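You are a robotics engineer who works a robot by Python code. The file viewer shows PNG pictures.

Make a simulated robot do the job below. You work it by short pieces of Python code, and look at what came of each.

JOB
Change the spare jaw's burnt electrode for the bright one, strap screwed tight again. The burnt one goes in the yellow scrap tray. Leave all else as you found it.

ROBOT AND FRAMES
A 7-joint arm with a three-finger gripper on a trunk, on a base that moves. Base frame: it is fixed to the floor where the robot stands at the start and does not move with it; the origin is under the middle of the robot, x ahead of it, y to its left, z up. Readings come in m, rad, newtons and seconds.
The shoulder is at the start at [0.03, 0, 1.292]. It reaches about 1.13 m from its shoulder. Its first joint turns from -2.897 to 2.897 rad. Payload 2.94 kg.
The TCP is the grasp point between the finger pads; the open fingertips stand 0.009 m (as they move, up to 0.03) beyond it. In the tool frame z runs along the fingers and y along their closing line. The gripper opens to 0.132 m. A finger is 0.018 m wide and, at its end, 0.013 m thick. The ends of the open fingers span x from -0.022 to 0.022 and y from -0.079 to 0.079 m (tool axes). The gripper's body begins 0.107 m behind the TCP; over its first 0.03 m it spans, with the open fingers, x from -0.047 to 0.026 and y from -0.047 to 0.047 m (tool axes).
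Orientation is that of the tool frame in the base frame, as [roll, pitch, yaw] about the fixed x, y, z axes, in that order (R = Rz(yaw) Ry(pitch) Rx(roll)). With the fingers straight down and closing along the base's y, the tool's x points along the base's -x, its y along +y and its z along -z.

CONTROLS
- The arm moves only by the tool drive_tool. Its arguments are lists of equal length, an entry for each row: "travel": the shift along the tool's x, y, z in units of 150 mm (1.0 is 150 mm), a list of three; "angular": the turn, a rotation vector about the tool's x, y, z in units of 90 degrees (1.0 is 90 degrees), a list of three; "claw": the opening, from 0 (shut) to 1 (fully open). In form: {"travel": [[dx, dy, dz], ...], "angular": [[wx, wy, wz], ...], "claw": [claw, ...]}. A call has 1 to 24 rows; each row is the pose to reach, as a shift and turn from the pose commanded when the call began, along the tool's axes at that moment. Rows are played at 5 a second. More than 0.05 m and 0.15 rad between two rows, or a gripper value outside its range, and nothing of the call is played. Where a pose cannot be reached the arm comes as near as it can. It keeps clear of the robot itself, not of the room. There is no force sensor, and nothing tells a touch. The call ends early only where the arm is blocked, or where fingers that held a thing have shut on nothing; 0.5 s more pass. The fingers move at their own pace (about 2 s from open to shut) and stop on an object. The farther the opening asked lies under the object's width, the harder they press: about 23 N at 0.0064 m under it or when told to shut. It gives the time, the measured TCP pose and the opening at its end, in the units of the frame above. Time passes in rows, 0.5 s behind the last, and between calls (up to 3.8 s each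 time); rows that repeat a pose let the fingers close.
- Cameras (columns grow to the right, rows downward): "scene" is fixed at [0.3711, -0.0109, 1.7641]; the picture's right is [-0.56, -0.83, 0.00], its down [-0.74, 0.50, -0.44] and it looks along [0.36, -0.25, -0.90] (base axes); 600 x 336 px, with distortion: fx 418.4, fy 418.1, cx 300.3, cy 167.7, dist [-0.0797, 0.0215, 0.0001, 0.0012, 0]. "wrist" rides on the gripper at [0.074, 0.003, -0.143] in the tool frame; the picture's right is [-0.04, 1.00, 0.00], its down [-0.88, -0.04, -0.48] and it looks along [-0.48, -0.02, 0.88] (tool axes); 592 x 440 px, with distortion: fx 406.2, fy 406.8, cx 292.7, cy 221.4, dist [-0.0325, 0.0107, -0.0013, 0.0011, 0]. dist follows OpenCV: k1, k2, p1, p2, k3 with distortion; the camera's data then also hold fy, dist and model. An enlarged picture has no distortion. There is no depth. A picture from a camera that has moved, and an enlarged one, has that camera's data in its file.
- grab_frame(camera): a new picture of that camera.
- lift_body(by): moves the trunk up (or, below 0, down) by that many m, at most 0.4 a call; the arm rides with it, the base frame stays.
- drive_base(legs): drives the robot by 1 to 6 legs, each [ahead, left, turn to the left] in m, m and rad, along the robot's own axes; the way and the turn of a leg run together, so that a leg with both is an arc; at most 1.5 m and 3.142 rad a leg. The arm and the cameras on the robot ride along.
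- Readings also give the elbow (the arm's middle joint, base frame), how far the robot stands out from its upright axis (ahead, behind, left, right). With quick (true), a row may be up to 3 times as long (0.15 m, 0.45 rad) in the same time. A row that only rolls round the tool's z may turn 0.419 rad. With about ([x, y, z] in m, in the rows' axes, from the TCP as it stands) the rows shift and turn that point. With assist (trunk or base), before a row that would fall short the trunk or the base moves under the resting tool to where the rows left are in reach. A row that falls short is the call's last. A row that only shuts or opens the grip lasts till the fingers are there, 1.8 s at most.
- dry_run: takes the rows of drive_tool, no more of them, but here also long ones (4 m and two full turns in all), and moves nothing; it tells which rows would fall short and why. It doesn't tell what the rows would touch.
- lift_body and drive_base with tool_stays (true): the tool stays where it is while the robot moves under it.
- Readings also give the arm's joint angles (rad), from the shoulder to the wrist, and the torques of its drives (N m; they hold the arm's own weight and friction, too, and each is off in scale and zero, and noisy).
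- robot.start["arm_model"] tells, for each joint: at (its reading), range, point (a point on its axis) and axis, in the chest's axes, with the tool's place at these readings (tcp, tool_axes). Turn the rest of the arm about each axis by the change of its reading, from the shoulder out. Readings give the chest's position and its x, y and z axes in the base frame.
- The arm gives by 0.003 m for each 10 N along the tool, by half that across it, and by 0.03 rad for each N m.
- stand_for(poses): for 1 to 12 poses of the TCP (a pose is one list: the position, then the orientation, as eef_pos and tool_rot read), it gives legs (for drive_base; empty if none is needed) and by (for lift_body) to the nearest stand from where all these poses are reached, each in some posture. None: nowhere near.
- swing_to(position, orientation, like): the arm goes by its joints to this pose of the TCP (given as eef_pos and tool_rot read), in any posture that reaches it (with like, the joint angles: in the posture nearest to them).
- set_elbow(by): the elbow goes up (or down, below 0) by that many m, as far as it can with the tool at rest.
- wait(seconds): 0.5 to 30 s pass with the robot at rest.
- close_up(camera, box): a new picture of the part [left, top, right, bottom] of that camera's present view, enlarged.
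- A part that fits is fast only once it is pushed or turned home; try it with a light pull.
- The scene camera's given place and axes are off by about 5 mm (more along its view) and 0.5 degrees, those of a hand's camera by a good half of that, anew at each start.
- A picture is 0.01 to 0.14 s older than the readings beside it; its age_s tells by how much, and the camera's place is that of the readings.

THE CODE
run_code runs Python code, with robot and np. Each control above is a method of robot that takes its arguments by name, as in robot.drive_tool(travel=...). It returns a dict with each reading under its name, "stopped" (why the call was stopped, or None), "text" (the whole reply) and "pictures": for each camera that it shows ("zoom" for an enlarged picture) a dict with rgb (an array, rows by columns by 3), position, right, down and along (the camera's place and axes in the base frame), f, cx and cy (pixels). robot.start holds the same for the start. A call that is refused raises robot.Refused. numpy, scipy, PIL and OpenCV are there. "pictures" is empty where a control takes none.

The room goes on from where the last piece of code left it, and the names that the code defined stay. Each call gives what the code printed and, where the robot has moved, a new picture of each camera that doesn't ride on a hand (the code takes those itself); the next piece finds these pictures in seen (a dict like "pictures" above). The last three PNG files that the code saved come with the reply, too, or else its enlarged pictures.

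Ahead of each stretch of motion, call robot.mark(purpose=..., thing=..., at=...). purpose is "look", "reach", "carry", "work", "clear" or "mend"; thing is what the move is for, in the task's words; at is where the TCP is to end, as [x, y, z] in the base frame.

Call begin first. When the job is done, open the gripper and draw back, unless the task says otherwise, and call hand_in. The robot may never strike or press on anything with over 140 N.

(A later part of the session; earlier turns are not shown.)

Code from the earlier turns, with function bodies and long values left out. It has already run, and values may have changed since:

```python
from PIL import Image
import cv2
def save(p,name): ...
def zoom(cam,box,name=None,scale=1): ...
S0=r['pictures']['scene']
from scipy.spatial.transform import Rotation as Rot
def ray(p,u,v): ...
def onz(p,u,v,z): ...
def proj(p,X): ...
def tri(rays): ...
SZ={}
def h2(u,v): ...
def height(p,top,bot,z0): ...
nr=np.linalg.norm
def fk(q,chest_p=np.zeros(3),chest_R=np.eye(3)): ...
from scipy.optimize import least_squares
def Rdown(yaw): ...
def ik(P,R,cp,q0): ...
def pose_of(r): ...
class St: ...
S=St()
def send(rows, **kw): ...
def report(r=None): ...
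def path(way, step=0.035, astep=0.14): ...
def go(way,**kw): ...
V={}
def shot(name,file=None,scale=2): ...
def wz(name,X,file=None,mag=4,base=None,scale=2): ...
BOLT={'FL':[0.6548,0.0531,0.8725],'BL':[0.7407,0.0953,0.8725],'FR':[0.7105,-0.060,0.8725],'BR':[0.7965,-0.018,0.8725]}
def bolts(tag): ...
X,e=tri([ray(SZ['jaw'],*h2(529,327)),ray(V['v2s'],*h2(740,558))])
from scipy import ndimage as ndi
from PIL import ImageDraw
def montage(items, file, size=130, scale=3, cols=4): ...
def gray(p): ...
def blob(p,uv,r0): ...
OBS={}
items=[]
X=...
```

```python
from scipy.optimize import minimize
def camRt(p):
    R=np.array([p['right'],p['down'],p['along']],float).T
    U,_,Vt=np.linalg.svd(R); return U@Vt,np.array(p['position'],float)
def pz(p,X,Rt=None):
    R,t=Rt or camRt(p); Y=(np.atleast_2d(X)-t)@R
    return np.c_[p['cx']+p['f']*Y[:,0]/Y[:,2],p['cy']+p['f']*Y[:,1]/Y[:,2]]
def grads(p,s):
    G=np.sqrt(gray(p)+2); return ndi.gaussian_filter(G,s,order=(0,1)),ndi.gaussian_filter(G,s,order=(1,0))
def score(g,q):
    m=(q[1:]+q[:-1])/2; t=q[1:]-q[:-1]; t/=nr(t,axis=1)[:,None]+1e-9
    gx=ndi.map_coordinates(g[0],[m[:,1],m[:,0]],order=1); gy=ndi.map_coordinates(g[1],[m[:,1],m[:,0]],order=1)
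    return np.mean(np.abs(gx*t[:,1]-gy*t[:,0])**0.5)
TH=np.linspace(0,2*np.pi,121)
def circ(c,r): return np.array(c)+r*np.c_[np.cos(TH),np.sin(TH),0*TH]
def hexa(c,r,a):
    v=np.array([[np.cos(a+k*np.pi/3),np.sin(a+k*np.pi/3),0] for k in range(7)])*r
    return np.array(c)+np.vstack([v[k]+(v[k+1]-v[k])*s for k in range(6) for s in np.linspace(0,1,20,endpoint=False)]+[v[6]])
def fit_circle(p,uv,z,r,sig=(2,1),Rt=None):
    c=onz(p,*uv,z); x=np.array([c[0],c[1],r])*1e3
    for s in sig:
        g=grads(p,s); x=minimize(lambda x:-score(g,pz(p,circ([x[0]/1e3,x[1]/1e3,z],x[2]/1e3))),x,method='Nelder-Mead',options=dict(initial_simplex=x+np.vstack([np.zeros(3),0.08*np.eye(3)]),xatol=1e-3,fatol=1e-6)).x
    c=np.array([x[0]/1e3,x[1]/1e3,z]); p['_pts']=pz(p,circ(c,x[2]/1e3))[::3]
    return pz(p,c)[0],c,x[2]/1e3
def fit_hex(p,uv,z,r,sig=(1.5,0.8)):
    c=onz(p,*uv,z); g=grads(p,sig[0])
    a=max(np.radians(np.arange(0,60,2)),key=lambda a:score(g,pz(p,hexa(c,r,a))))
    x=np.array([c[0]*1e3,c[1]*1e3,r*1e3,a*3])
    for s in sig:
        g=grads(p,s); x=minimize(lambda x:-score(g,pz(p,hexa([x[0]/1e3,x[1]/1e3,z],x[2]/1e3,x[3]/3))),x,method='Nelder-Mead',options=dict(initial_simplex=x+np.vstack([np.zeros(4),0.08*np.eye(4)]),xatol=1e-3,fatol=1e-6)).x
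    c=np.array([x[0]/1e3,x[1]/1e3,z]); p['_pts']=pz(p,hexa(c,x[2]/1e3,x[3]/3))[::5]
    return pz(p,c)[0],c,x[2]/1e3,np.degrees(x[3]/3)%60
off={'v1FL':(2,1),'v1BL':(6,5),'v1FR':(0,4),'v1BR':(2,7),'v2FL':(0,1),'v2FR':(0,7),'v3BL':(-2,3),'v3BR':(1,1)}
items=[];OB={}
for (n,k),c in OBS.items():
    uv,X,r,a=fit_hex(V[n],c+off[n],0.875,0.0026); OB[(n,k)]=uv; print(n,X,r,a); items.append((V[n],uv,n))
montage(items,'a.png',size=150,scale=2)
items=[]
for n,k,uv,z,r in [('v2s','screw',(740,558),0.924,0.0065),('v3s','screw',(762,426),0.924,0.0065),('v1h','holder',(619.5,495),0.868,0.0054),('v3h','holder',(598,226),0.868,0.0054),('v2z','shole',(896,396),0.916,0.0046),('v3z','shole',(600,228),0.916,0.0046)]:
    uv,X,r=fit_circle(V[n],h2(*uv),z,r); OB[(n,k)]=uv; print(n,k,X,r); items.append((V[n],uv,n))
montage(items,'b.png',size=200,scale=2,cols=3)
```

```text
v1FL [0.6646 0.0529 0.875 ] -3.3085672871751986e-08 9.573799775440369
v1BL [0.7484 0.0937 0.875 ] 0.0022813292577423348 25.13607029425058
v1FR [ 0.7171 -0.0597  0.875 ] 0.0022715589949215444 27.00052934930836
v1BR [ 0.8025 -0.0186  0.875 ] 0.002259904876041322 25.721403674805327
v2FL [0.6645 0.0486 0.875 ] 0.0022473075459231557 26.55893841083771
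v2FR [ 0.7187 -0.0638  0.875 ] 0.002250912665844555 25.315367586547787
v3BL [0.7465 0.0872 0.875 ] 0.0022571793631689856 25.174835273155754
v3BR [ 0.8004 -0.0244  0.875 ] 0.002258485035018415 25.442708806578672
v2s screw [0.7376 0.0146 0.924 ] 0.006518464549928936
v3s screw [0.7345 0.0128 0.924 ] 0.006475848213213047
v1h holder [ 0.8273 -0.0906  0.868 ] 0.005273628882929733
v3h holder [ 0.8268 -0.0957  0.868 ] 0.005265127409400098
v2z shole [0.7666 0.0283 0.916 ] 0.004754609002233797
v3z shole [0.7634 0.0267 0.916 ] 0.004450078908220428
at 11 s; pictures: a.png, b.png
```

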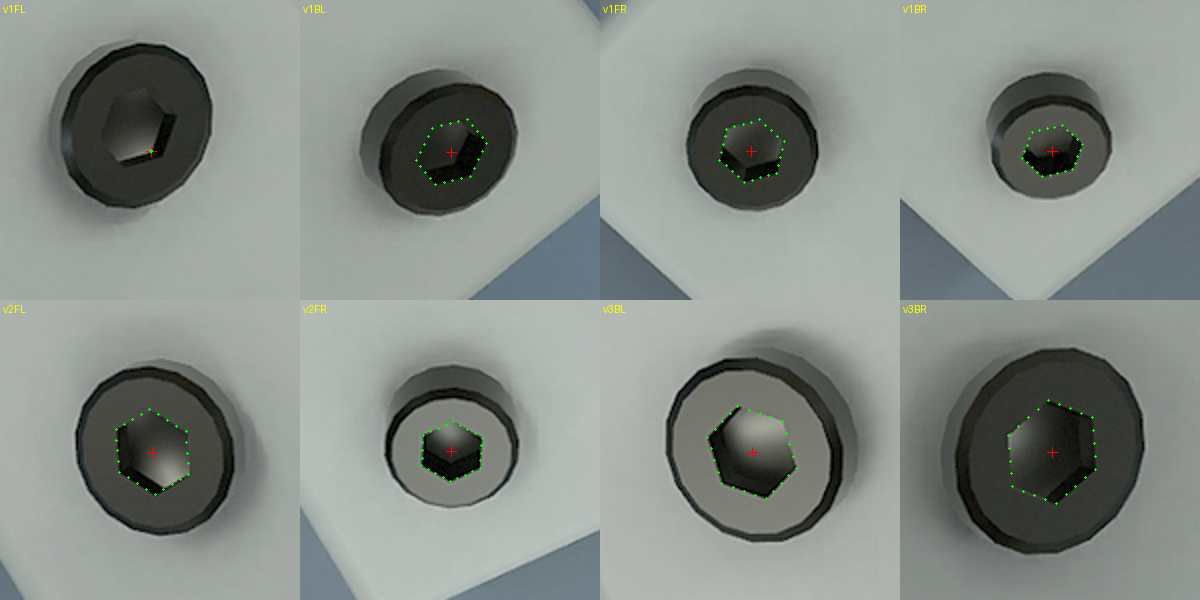

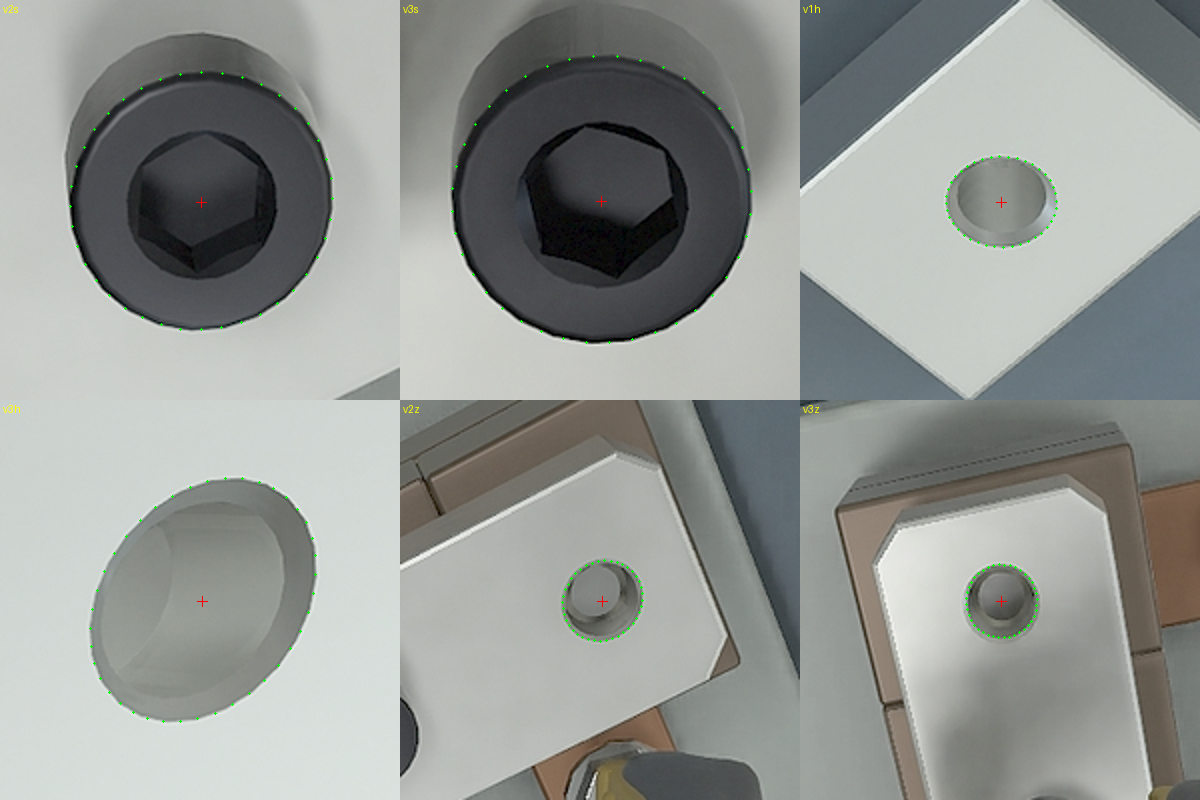

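```python
OB[('v1FL','FL')]=OBS[('v1FL','FL')]+np.array([1.2,0.3])
OB[('v3z','shole')]=np.array(h2(600.5,228.5))
for k,p in SZ.items(): V['sc_'+k]=p
for n,k,uv in [('sc_jaw','BR',(598,39)),('sc_jaw','FR',(1001,268)),('sc_jaw','BL',(202,582)),('sc_jaw','screw',(529.5,327)),('sc_jaw','shole',(396,257)),('sc_jaw2','FL',(621,481)),('sc_holder','holder',(626,234))]:
    OB[(n,k)]=np.array(h2(*uv))
Rtc=Rot.from_rotvec([-0.3817,-0.3993,1.5784]).as_matrix(); ttc=np.array([0.074,0.003,-0.143])
def BA(OB,views,sp=0.0005,sr=0.0015):
    names=sorted({k for n,k in OB}); X0={k:tri([ray(V[n],*uv) for (n,kk),uv in OB.items() if kk==k])[0] for k in names}
    def unpack(x):
        return x[:6],x[6:12],{v:x[12+6*i:18+6*i] for i,v in enumerate(views)},{k:X0[k]+x[12+6*len(views)+3*i:][:3] for i,k in enumerate(names)}
    def cam(n,he,sc,dv):
        R,t=camRt(V[n])
        if n.startswith('sc'): return R@Rot.from_rotvec(sc[3:]).as_matrix(),t+sc[:3]
        v=[v for v in views if n.startswith(v)][-1]
        Rt=R@Rtc.T; P=t-Rt@ttc
        Rt=Rot.from_rotvec(dv[v][3:]).as_matrix()@Rt; P=P+dv[v][:3]
        return Rt@Rot.from_rotvec(he[3:]).as_matrix()@Rtc,P+Rt@(ttc+he[:3])
    def f(x):
        he,sc,dv,X=unpack(x); res=[]
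        for (n,k),uv in OB.items(): res+=list((pz(V[n],X[k],cam(n,he,sc,dv))[0]-uv)/0.5)
        res+=list(he[:3]/0.003)+list(he[3:]/0.005)+list(sc[:3]/0.006)+list(sc[3:]/0.009)
        for v in views: res+=list(dv[v][:3]/sp)+list(dv[v][3:]/sr)
        zs=np.array([X[k][2] for k in ('FL','FR','BL','BR')]); res+=list((zs-zs.mean())/0.00005)
        return np.array(res)
    s=least_squares(f,np.zeros(12+6*len(views)+3*len(names)),x_scale=1e-3)
    sd=np.sqrt(np.diag(np.linalg.inv(s.jac.T@s.jac)))
    he,sc,dv,X=unpack(s.x); print('cost',2*s.cost,'px rms',np.sqrt(np.mean((s.fun[:2*len(OB)]*.5)**2))); print('he',he*1e3,'sd',sd[:6]*1e3,'\nsc',sc*1e3)
    for v in views: print(v,dv[v]*1e3)
    print(X,sd[-3:]*1e3); return he,sc,dv,X
he,sc,dv,XF=BA(OB,['v1','v2','v3'],0.0001,0.0002)
he,sc,dv,XF=BA(OB,['v1','v2','v3'])
print(nr(XF['FL']-XF['BL']),nr(XF['FR']-XF['BR']),nr(XF['FL']-XF['FR']),nr(XF['BL']-XF['BR']))
for t in ('v1','v2','v3'):
    R,tt=camRt(V[t]); Rt=R@Rtc.T; P=tt-Rt@ttc
    print(t,'cam-derived - cmd',(P-V[t]['cP'])*1e3,'read - cmd',(V[t]['tP']-V[t]['cP'])*1e3,Rot.from_matrix(Rt@V[t]['cR'].T).as_rotvec()*1e3,Rot.from_matrix(V[t]['tR']@V[t]['cR'].T).as_rotvec()*1e3)
for P,R,o in S.log:
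    p,r=fk(o['joint angles'],np.array(o['chest position']),np.array(o['chest axes']).T); print('fk-cmd',(p-P)*1e3,Rot.from_matrix(r@R.T).as_rotvec()*1e3)
```

```text
cost 16.39969570788716 px rms 0.2294284693055427
he [ 0.6376 -1.7902 -0.7543  4.5012  3.7049  3.0399] sd [0.5895 0.3591 2.7406 0.82   1.2227 3.0112] 
sc [ 7.2461 -0.5755 -3.4075 -0.4783  3.5978  7.7229]
v1 [ 0.0004 -0.0463  0.0508 -0.0492 -0.0176  0.0431]
v2 [ 0.0407  0.0606 -0.095   0.0471 -0.034  -0.0315]
v3 [-0.0431 -0.0141  0.0451 -0.0035  0.0086 -0.0156]
{'BL': array([0.7467, 0.0912, 0.8733]), 'BR': array([ 0.8008, -0.0217,  0.8733]), 'FL': array([0.6609, 0.0502, 0.8733]), 'FR': array([ 0.7151, -0.0629,  0.8733]), 'holder': array([ 0.8276, -0.0951,  0.8631]), 'screw': array([0.7346, 0.0159, 0.9236]), 'shole': array([0.7636, 0.0297, 0.9159])} [0.2321 0.2231 3.0103]
cost 7.856128249772599 px rms 0.14914163780484205
he [ 1.4014 -2.2784 -0.2231  4.2506  2.8019 -0.5647] sd [0.9481 0.6152 2.8315 1.2736 1.8759 4.1594] 
sc [ 3.6012 -1.3715 -0.9764  1.2872  1.4603  4.8759]
v1 [-0.0689 -0.0924  0.3022 -0.5334 -0.1392  0.187 ]
v2 [ 0.1129  0.0546 -0.4136  0.3317 -0.0979 -0.116 ]
v3 [-0.069   0.0472  0.1181 -0.013  -0.1791  0.0233]
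{'BL': array([0.7465, 0.092 , 0.8711]), 'BR': array([ 0.8014, -0.0215,  0.8711]), 'FL': array([0.6603, 0.0504, 0.8711]), 'FR': array([ 0.7152, -0.0632,  0.8711]), 'holder': array([ 0.8286, -0.0952,  0.861 ]), 'screw': array([0.7346, 0.0161, 0.9216]), 'shole': array([0.7637, 0.0301, 0.9138])} [0.5115 0.5121 3.7183]
0.09570662217600777 0.0957508018784575 0.12616013414639207 0.12605768858262598
v1 cam-derived - cmd [0.6653 4.4067 3.0535] read - cmd [-1.5  4.5  2.4] [-3.141  -3.9253 -0.1453] [-2.0474 -4.5999 -1.5941]
v2 cam-derived - cmd [0.1454 1.0355 4.0652] read - cmd [-0.4  2.7  3.1] [-3.6672 -6.0232 -4.7719] [-3.9144 -4.6659 -4.5835]
v3 cam-derived - cmd [-1.3305  0.5471  2.3016] read - cmd [-1.4  2.5  3.5] [-0.9882 -5.5597 -0.8299] [-0.8984 -6.1579  0.4018]
fk-cmd [-3.9315  5.2483  5.5115] [-4.1743 -7.5416 -0.474 ]
fk-cmd [-3.3591  3.2573  5.3784] [-5.3083 -9.2059 -4.9787]
fk-cmd [-4.1543  3.0261  4.6299] [-2.322  -6.538  -1.2621]
at 11 s; pictures: none, as the robot has not moved
```

```python
he,sc,dv,XF=BA(OB,['v1','v2','v3'],0.0001,0.0002)
HE=he.copy(); SC=sc.copy()
def toolpose(p):
    R,t=camRt(p); Rt=R@Rtc.T; return t-Rt@ttc,Rt
def corr(p):
    q=dict(p)
    if abs(p['position'][2]-1.7641)<1e-6:
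        R,t=camRt(p); R=R@Rot.from_rotvec(SC[3:]).as_matrix(); t=t+SC[:3]
    else:
        P,Rt=toolpose(p); R=Rt@Rot.from_rotvec(HE[3:]).as_matrix()@Rtc; t=P+Rt@(ttc+HE[:3])
    q['right'],q['down'],q['along']=R.T; q['position']=t; return q
def intool(p):
    q=dict(p); R=Rot.from_rotvec(HE[3:]).as_matrix()@Rtc
    q['right'],q['down'],q['along']=R.T; q['position']=ttc+HE[:3]; return q
robot.mark(purpose='reach',thing='hex key',at=[0.515,0.258,0.88])
go([([0.515,0.255,0.965],np.pi+0.35,0.22)])
shot('k1','a.png')
```

```text
cost 16.39969570788716 px rms 0.2294284693055427
he [ 0.6376 -1.7902 -0.7543  4.5012  3.7049  3.0399] sd [0.5895 0.3591 2.7406 0.82   1.2227 3.0112] 
sc [ 7.2461 -0.5755 -3.4075 -0.4783  3.5978  7.7229]
v1 [ 0.0004 -0.0463  0.0508 -0.0492 -0.0176  0.0431]
v2 [ 0.0407  0.0606 -0.095   0.0471 -0.034  -0.0315]
v3 [-0.0431 -0.0141  0.0451 -0.0035  0.0086 -0.0156]
{'BL': array([0.7467, 0.0912, 0.8733]), 'BR': array([ 0.8008, -0.0217,  0.8733]), 'FL': array([0.6609, 0.0502, 0.8733]), 'FR': array([ 0.7151, -0.0629,  0.8733]), 'holder': array([ 0.8276, -0.0951,  0.8631]), 'screw': array([0.7346, 0.0159, 0.9236]), 'shole': array([0.7636, 0.0297, 0.9159])} [0.2321 0.2231 3.0103]
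t 15.8 pos [0.5148 0.2575 0.9678] dP mm [-0.2  2.5  2.8] dR [-0.0052  0.003   0.0026] w 0.0286 
  q [-0.661, 0.206, 0.691, 1.93, 0.012, 0.316, 0.297] tq [0.81, -17.6, -12.38, -5.73, 0.05, -0.31, -0.29] chest [0.1591, 0.0039, 1.2911]
at 16 s; pictures: scene, a.png
```

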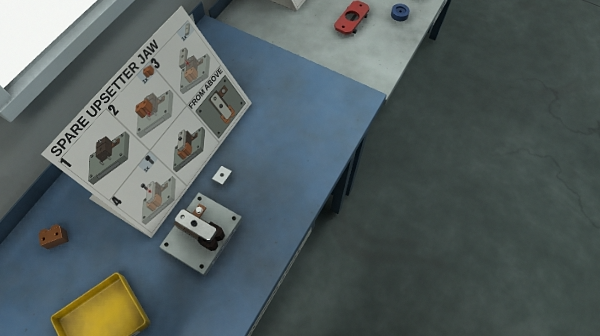

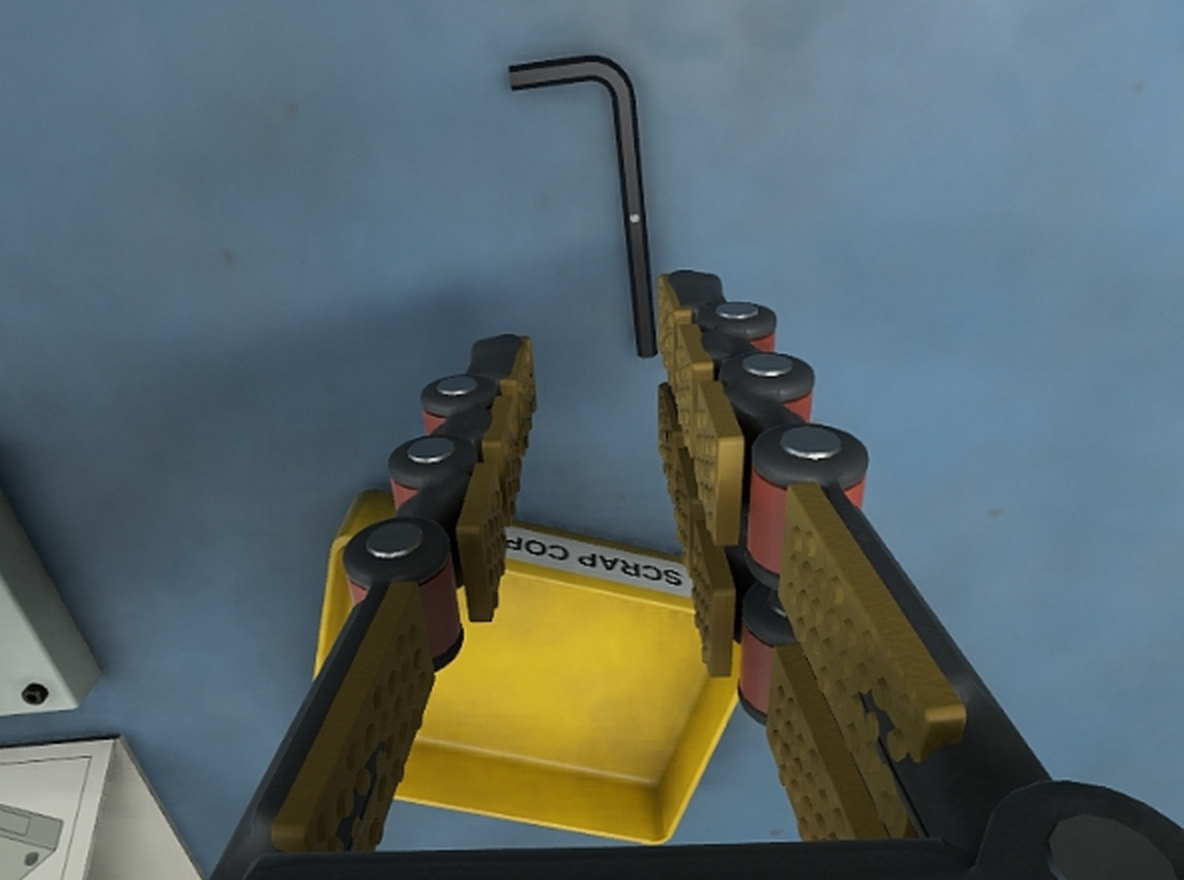

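```python
wz('k1a',[287,45],'a.png',mag=6)
wz('k1b',[320,143],'b.png',mag=5)
wz('k1f',[297,185],'c.png',mag=4)
wz('k1BL',[17,346],mag=6)
```

```text
at 16 s; pictures: a.png, b.png, c.png
```

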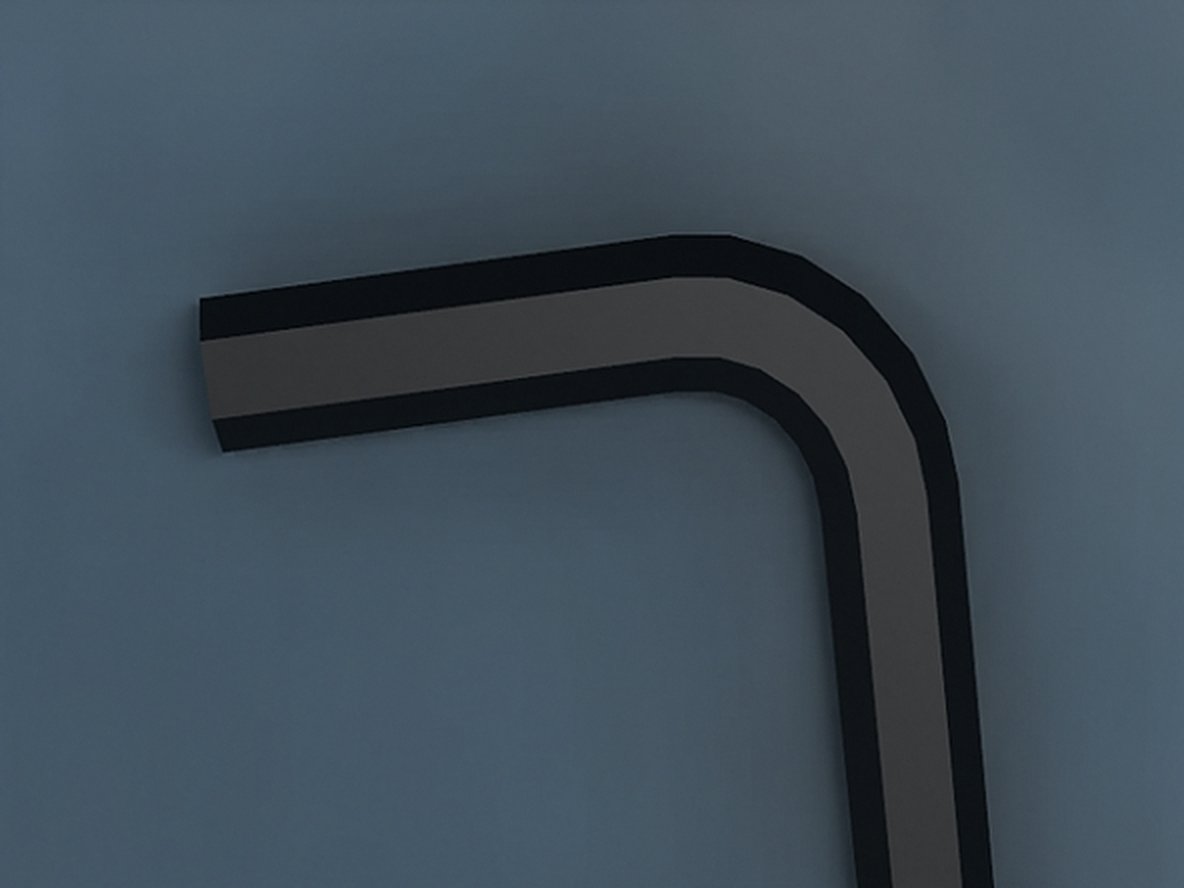

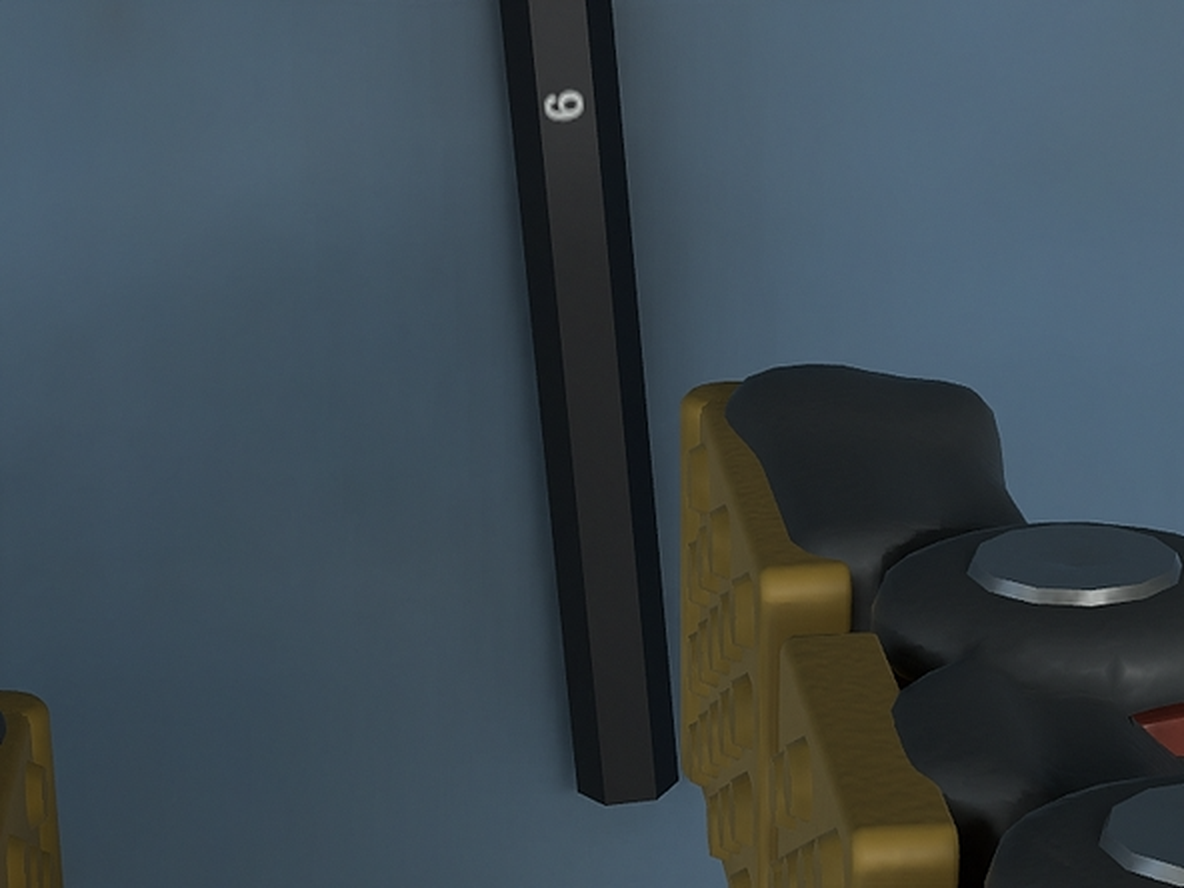

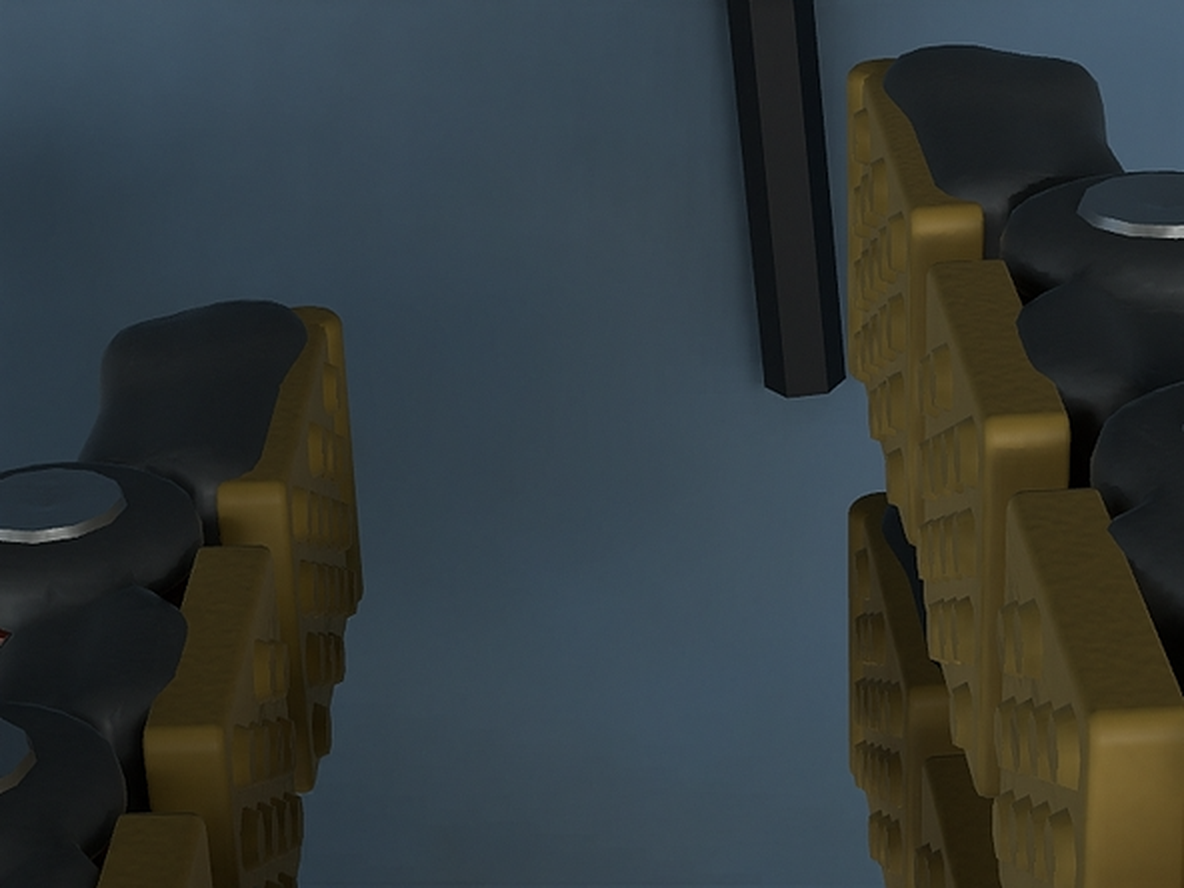

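```python
A=corr(V['k1a']); Bk=corr(V['k1b']); K3=corr(V['v3k'])
print(tri([ray(A,*h2(213,419)),ray(K3,*h2(279,444))])); print(tri([ray(A,*h2(201,341)),ray(K3,*h2(298,474))]))
for zk in (0.854,0.856,0.858):
    a1,a2=onz(A,*h2(200,298),zk-0.003),onz(A,*h2(222.5,452),zk-0.003)
    e1,e2=onz(Bk,*h2(578,791),zk-0.003),onz(Bk,*h2(679,781),zk-0.003)
    m1,m2=onz(A,*h2(858,887),zk-0.003),onz(A,*h2(994,887),zk-0.003)
    tip=(a1+a2)/2; end=(e1+e2)/2; d=end-(m1+m2)/2; d/=nr(d); cor=end+d*np.dot(tip-end,d)
    print(zk,'width',nr(a1-a2),nr(e1-e2),'tip',tip,'end',end,'corner',cor,'long',nr(end-cor),'short',nr(tip-cor),'heading',np.degrees(np.arctan2(d[1],d[0])))
F=intool(V['k1f'])
for z in (0.026,0.028,0.030,0.032):
    print(z,[ (onz(F,*h2(*uv),z)[:2]*1e3).round(1).tolist() for uv in [(849,62),(849,385),(849,495),(849,778),(340,306),(365,605)]])
# table spots seen in two views
print('spots',tri([ray(corr(V['k1']),*h2(228,257)),ray(corr(V['v3']),*h2(218,584))]),tri([ray(corr(V['k1']),*h2(293,109)),ray(corr(V['v3']),*h2(187,664))]))
print('BL',tri([ray(corr(V['k1']),*h2(33,695)),ray(corr(V['v3BL']),*OB[('v3BL','BL')])]))
print('holder base',tri([ray(corr(V['v1h']),*h2(656,197)),ray(corr(V['v3h']),*h2(52,600))]),tri([ray(corr(V['v1h']),*h2(655,282)),ray(corr(V['v3h']),*h2(176,632))]))
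items=[]
for n,uv in (('v2s',(738,556)),('v3s',(762,424))):
    q=corr(V[n]); uv,X,r,a=fit_hex(q,h2(*uv),0.923,0.0035); print(n,X,r,a); items.append((q,uv,n))
montage(items,'a.png',size=130,scale=4,cols=2)
```

```text
(array([0.4705, 0.2164, 0.8535]), [0.00015840756983857935, 0.00015840756983865288])
(array([0.4673, 0.215 , 0.8535]), [0.0002861208808526468, 0.0002861208808526856])
0.854 width 0.0069889192154282374 0.006977301628036308 tip [0.4687 0.2155 0.851 ] end [0.5386 0.2834 0.851 ] corner [0.4551 0.2452 0.851 ] long 0.09177226516004683 short 0.03268087224517264 heading 24.614841428853662
0.856 width 0.006935436896716404 0.0069239082122711125 tip [0.4686 0.2156 0.853 ] end [0.5379 0.283  0.853 ] corner [0.4551 0.2451 0.853 ] long 0.09106998296405866 short 0.032430783673346154 heading 24.614841428853705
0.858 width 0.006881954578004622 0.006870514796505829 tip [0.4684 0.2157 0.855 ] end [0.5371 0.2826 0.855 ] corner [0.455 0.245 0.855] long 0.09036770076807046 short 0.032180695101519774 heading 24.6148414288537
0.026 [[23.9, 13.5], [5.4, 13.4], [-1.4, 13.4], [-19.8, 13.3], [11.4, -14.7], [-7.1, -14.7]]
0.028 [[23.3, 13.7], [4.6, 13.6], [-2.3, 13.5], [-20.9, 13.5], [10.6, -14.9], [-8.0, -14.9]]
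0.03 [[22.7, 13.8], [3.7, 13.7], [-3.1, 13.7], [-22.1, 13.6], [9.9, -15.1], [-9.0, -15.1]]
0.032 [[22.1, 14.0], [2.9, 13.9], [-4.0, 13.8], [-23.2, 13.7], [9.1, -15.3], [-10.0, -15.3]]
spots (array([0.5495, 0.1405, 0.8478]), [0.0006435766474348426, 0.0006435766474349228]) (array([0.4974, 0.154 , 0.8468]), [0.00040657317409539557, 0.0004065731740953493])
BL (array([0.7465, 0.0908, 0.873 ]), [0.0005152464395759535, 0.000515246439576055])
holder base (array([ 0.8058, -0.0834,  0.8474]), [2.3041298968594983e-05, 2.3041298968742397e-05]) (array([ 0.8056, -0.0834,  0.8632]), [2.228667117059622e-05, 2.228667117070559e-05])
v2s [0.7346 0.0156 0.923 ] 0.0035389273881846063 25.775575917774127
v3s [0.7345 0.0159 0.923 ] 0.0035143274713824485 25.922933471597172
at 16 s; pictures: a.png
```

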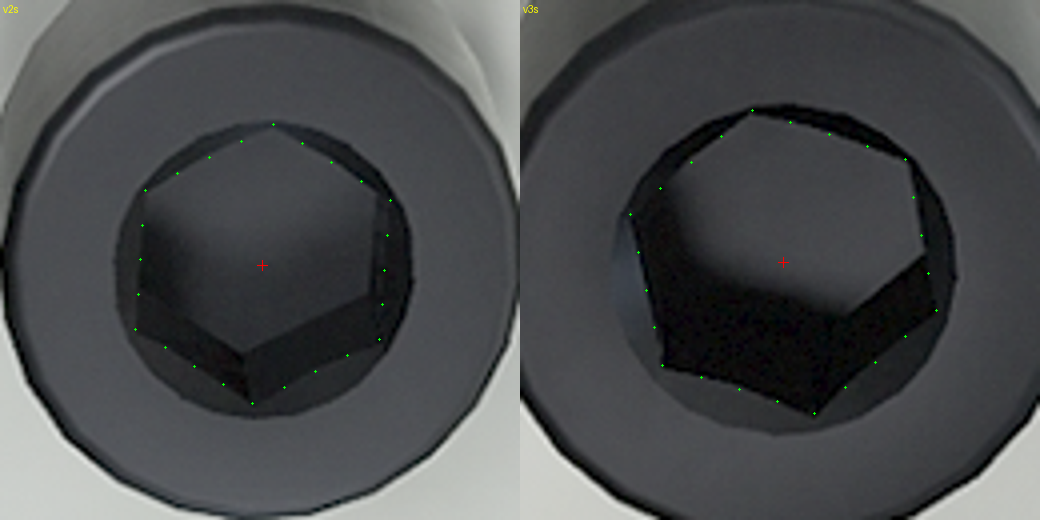

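```python
ZT=0.8475; SCREW=np.array([0.7346,0.0159,0.9238])
KEYC=np.array([0.4551,0.2452]); KH=np.radians(24.6); kd=np.array([np.cos(KH),np.sin(KH)])
def Rside(psi):
    z=np.array([np.cos(psi),np.sin(psi),0]); y=np.array([0,0,1.]); return np.array([np.cross(y,z),y,z]).T
def true():
    return toolpose(robot.grab_frame(camera='wrist')['pictures']['wrist'])
def dry(rows):
    tr=[(S.R.T@(P-S.P)/0.15).tolist() for P,R,c in rows]
    an=[(Rot.from_matrix(S.R.T@R).as_rotvec()/(np.pi/2)).tolist() for P,R,c in rows]
    print(robot.dry_run(travel=tr,angular=an,claw=[c for P,R,c in rows])['text'])
tipT=np.array([0.060,-0.0325,0.027])
G=np.r_[KEYC+0.060*kd,ZT+0.0305]
rows=[(G,Rdown(np.pi+KH),0.1),(G+[0,0,0.06],Rdown(np.pi+KH),0.1)]
for psi,dz in ((55.8,0.04),(55.8,-0.004),(80,-0.004),(105,-0.004),(50,-0.004),(20,-0.004),(-5,-0.004)):
    R=Rside(np.radians(psi)); rows.append((SCREW+[0,0,dz]-R@tipT,R,0.1))
dry(rows)
from scipy.spatial.transform import Slerp
cp=np.array(S.last['chest position']); q=np.array(S.last['joint angles'])
for (P0,R0,_),(P1,R1,_) in zip(rows[:-1],rows[1:]):
    sl=Slerp([0,1],Rot.from_matrix([R0,R1])); n=int(1+nr(Rot.from_matrix(R0.T@R1).as_rotvec())/0.2)
    for s in np.linspace(0,1,n+1)[1:]:
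        q,e=ik(P0+(P1-P0)*s,sl(s).as_matrix(),cp,q); print(q.round(2),round(e,4))
    print()
P,R=true(); print(P-S.P,Rot.from_matrix(R@Rdown(S.yaw).T).as_rotvec())
```

```text
would fall short: row 9 (row 9: joint 5 at its end (1 is at the shoulder); short by 0.009 m and 0.14 rad; another posture of the arm reaches the last pose; with assist the robot looks for a place from which the rows are in reach)
[-0.68  0.28  0.71  1.89  0.01  0.26  0.24] 0.0

[-0.5   0.    1.08  1.72  0.51  0.28 -0.34] 0.0
[-0.31 -0.21  1.37  1.56  0.85  0.39 -0.74] 0.0
[-0.13 -0.29  1.52  1.46  1.05  0.54 -1.  ] 0.0
[ 0.04 -0.27  1.58  1.37  1.18  0.7  -1.17] 0.0
[ 0.19 -0.18  1.6   1.27  1.26  0.86 -1.26] 0.0
[ 0.31 -0.05  1.6   1.16  1.31  1.02 -1.3 ] 0.0
[ 0.4   0.09  1.58  1.04  1.37  1.17 -1.3 ] 0.0
[ 0.47  0.25  1.54  0.94  1.43  1.31 -1.27] 0.0
[ 0.52  0.4   1.48  0.85  1.51  1.44 -1.23] 0.0
[ 0.55  0.55  1.42  0.76  1.61  1.55 -1.16] 0.0

[ 0.55  0.69  1.38  0.69  1.61  1.55 -1.19] 0.0

[ 0.54  0.79  1.29  0.62  1.5   1.61 -1.12] 0.0
[ 0.51  0.89  1.19  0.54  1.4   1.67 -1.06] 0.0
[ 0.48  0.99  1.08  0.47  1.31  1.74 -1.  ] 0.0

[ 0.45  1.1   0.97  0.4   1.24  1.83 -0.94] 0.0
[ 0.41  1.23  0.84  0.33  1.17  1.92 -0.89] 0.0
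[ 0.36  1.37  0.64  0.33  1.11  2.01 -0.87] 0.0

[ 0.42  1.18  0.82  0.47  1.18  1.87 -0.95] 0.0
[ 0.47  1.04  0.96  0.59  1.28  1.75 -1.03] 0.0
[ 0.51  0.91  1.07  0.71  1.4   1.66 -1.12] 0.0
[ 0.54  0.8   1.17  0.82  1.54  1.58 -1.22] 0.0
[ 0.56  0.7   1.27  0.92  1.7   1.54 -1.32] 0.0

[ 0.55  0.61  1.35  1.03  1.89  1.52 -1.42] 0.0
[ 0.53  0.55  1.4   1.13  2.09  1.54 -1.52] 0.0
[ 0.47  0.52  1.43  1.23  2.33  1.6  -1.6 ] 0.0

[ 0.37  0.5   1.45  1.3   2.56  1.67 -1.63] 0.0
[ 0.25  0.55  1.39  1.41  2.83  1.77 -1.63] 0.0
[ 0.25  0.96  0.78  1.85  2.86  2.01 -1.69] 0.0309

[0.0006 0.0023 0.0031] [-0.0001  0.0069  0.005 ]
at 16 s; pictures: scene
```

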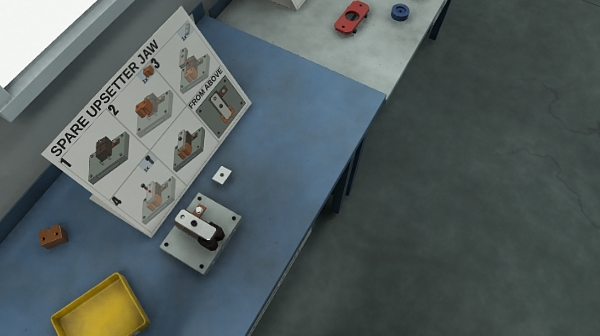

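```python
S.off=np.array([0.0006,0.0023,0.0031])
S.tilt=Rot.from_rotvec([0.003,0.0,-0.002]).as_matrix()
def state(tag=''):
    P,R=true(); S.tP,S.tR=P,R
    print(tag,'true',P,'true-cmd mm',((P-S.P)*1e3).round(2),'rot vs cmd',(Rot.from_matrix(R@S.R.T).as_rotvec()*1e3).round(1),'z axis',R[:,2],'x heading',np.degrees(np.arctan2(R[1,0],R[0,0])).round(2))
    return P,R
robot.mark(purpose='reach',thing='hex key',at=G.tolist())
go([(G+[0,0,0.010]-S.off,np.pi+KH,0.17,0.02)])
state()
shot('k2','a.png'); wz('k2f',[297,185],'b.png',mag=4); wz('k2a',[265,40],'c.png',mag=4)
```

```text
t 17.4 pos [0.5086 0.2711 0.887 ] dP mm [-0.4542  3.2232  2.1   ] dR [-0.0033  0.0021 -0.0008] w 0.0232 
  q [-0.696, 0.389, 0.738, 1.843, 0.003, 0.168, 0.267] tq [0.61, -19.32, -11.94, -4.51, 0.2, -0.31, -0.38] chest [0.1595, 0.0039, 1.2915]
 true [0.5095 0.2694 0.8877] true-cmd mm [0.49 1.53 2.76] rot vs cmd [-1.3  1.2 -1. ] z axis [-0.0012  0.0017 -1.    ] x heading -155.57
at 17 s; pictures: scene, a.png, b.png, c.png
```

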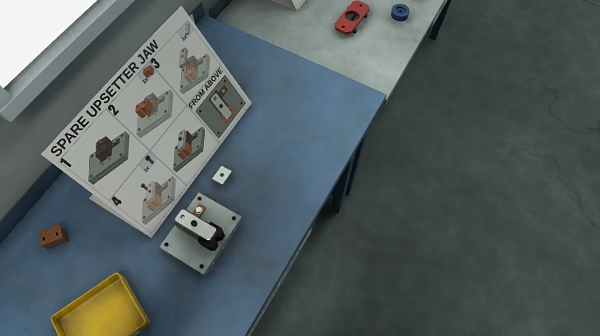

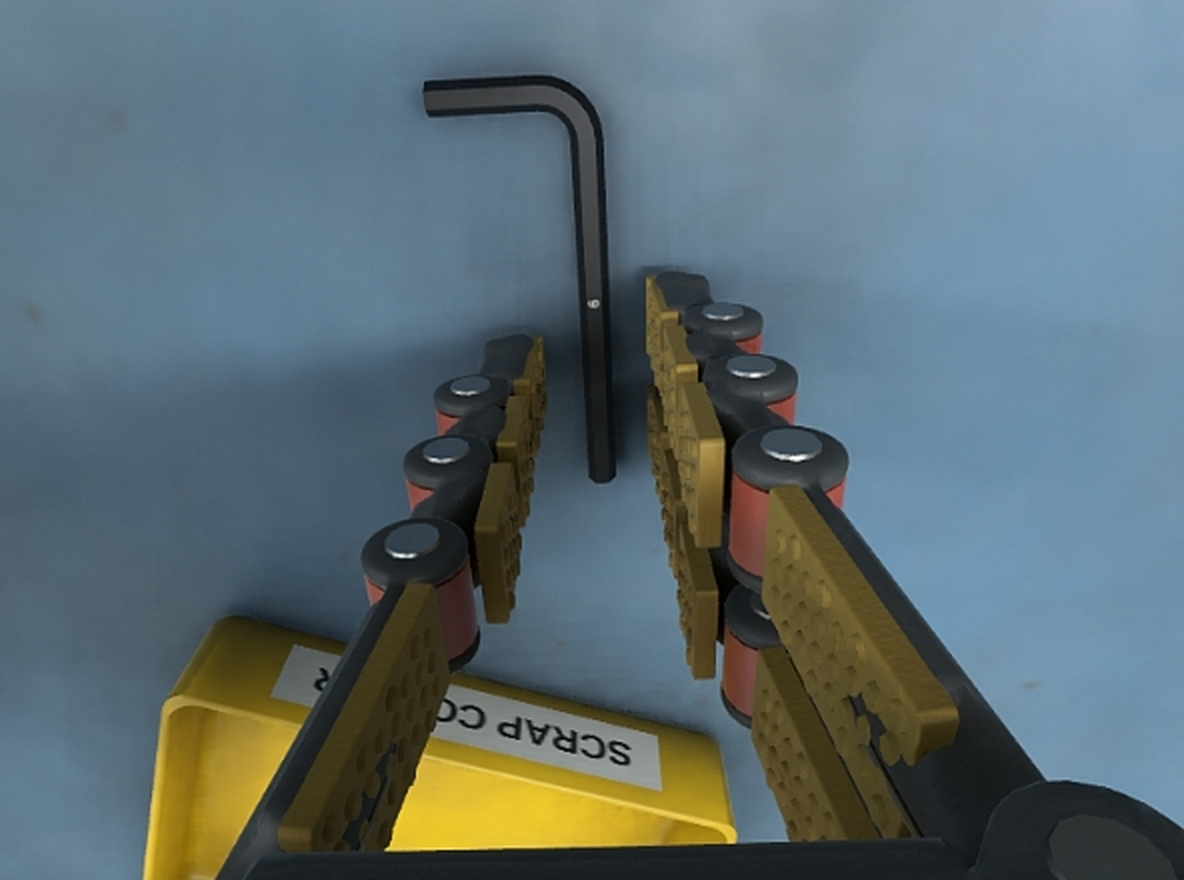

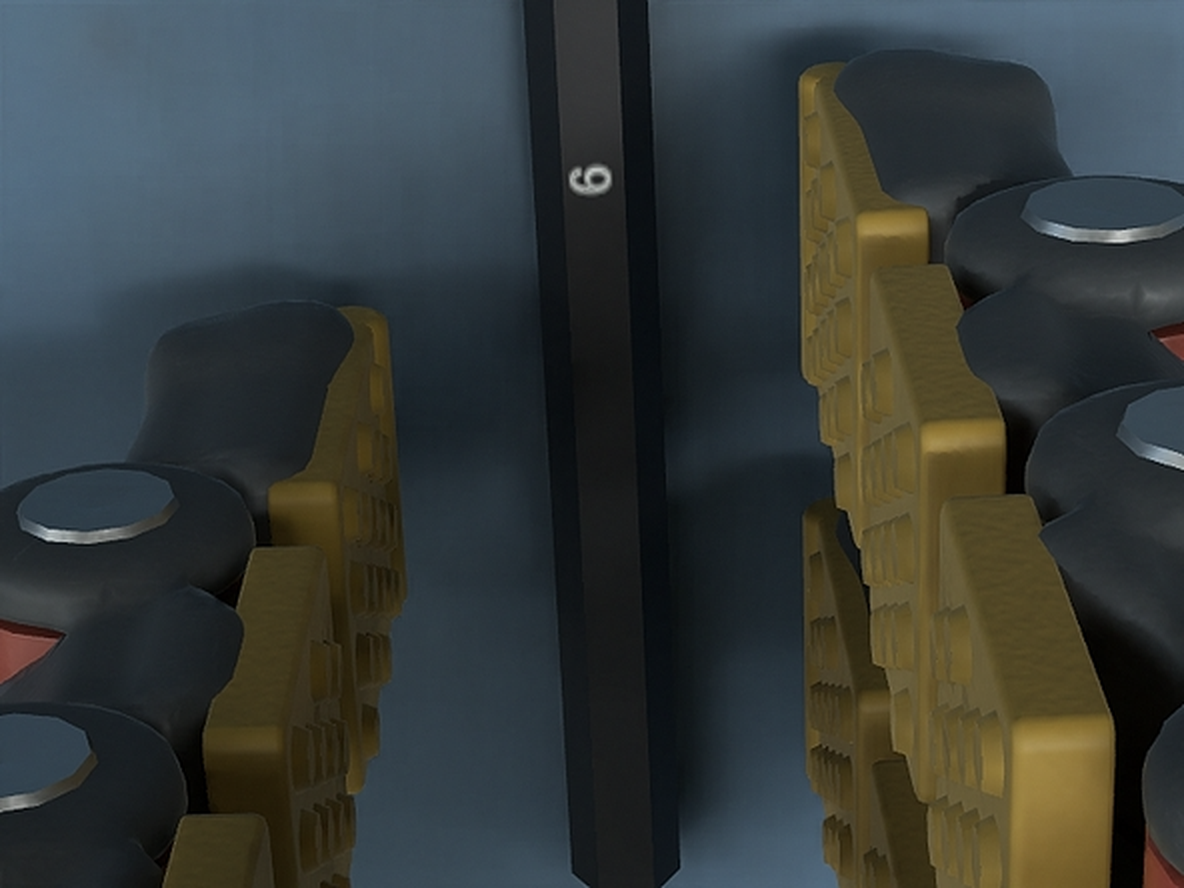

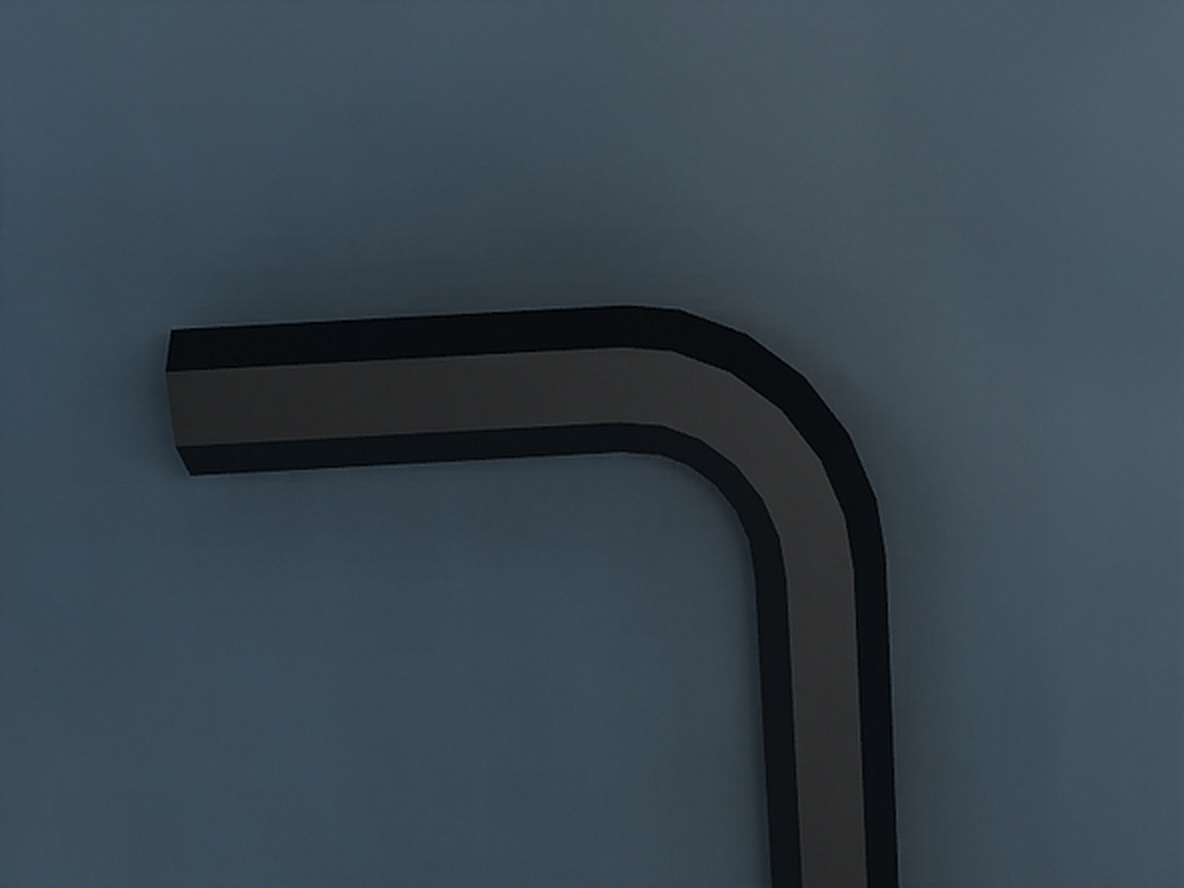

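```python
print(tri([ray(corr(V['k2a']),*h2(176,446)),ray(K3,*h2(279,444)),ray(A,*h2(213,419))]))
go([(S.P+[0,0.0004,-0.0101],None,0.17,0.006)])
state(); wz('k3f',[297,185],'a.png',mag=4)
go([(S.P,None,0.0)])
state(); shot('k4','b.png'); wz('k4f',[297,185],'c.png',mag=4); wz('k4a',[265,45],mag=4)
KEYPICK=(S.P.copy(),S.R.copy(),S.tP.copy(),S.tR.copy())
```

```text
(array([0.4705, 0.2159, 0.8538]), [0.000804409569310994, 0.000539964244223096, 0.00036725100569988075])
t 18.6 pos [0.5094 0.2713 0.8787] dP mm [0.3458 3.0232 3.9   ] dR [-0.0035 -0.0002 -0.0028] w 0.0201 
  q [-0.698, 0.41, 0.744, 1.827, -0.003, 0.155, 0.278] tq [-1.54, -16.88, -10.04, -4.52, 0.32, -0.9, -0.4] chest [0.1601, 0.0036, 1.2912]
 true [0.5098 0.2716 0.8801] true-cmd mm [0.74 3.37 5.3 ] rot vs cmd [-2.3 -1.2 -1.3] z axis [ 0.0012  0.0007 -1.    ] x heading -155.59
t 19.9 pos [0.5096 0.2709 0.8777] dP mm [0.5458 2.6232 2.9   ] dR [-0.0002  0.0002 -0.0048] w 0.0072 
  q [-0.696, 0.412, 0.745, 1.827, 0.01, 0.152, 0.264] tq [1.39, -18.49, -10.38, -3.64, 0.1, -0.38, -0.37] chest [0.1603, 0.0038, 1.2917]
 true [0.51   0.2703 0.8772] true-cmd mm [0.95 2.03 2.39] rot vs cmd [-0.3 -0.2 -3.2] z axis [ 0.0002  0.0027 -1.    ] x heading -155.7
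at 20 s; pictures: scene, a.png, b.png, c.png
```

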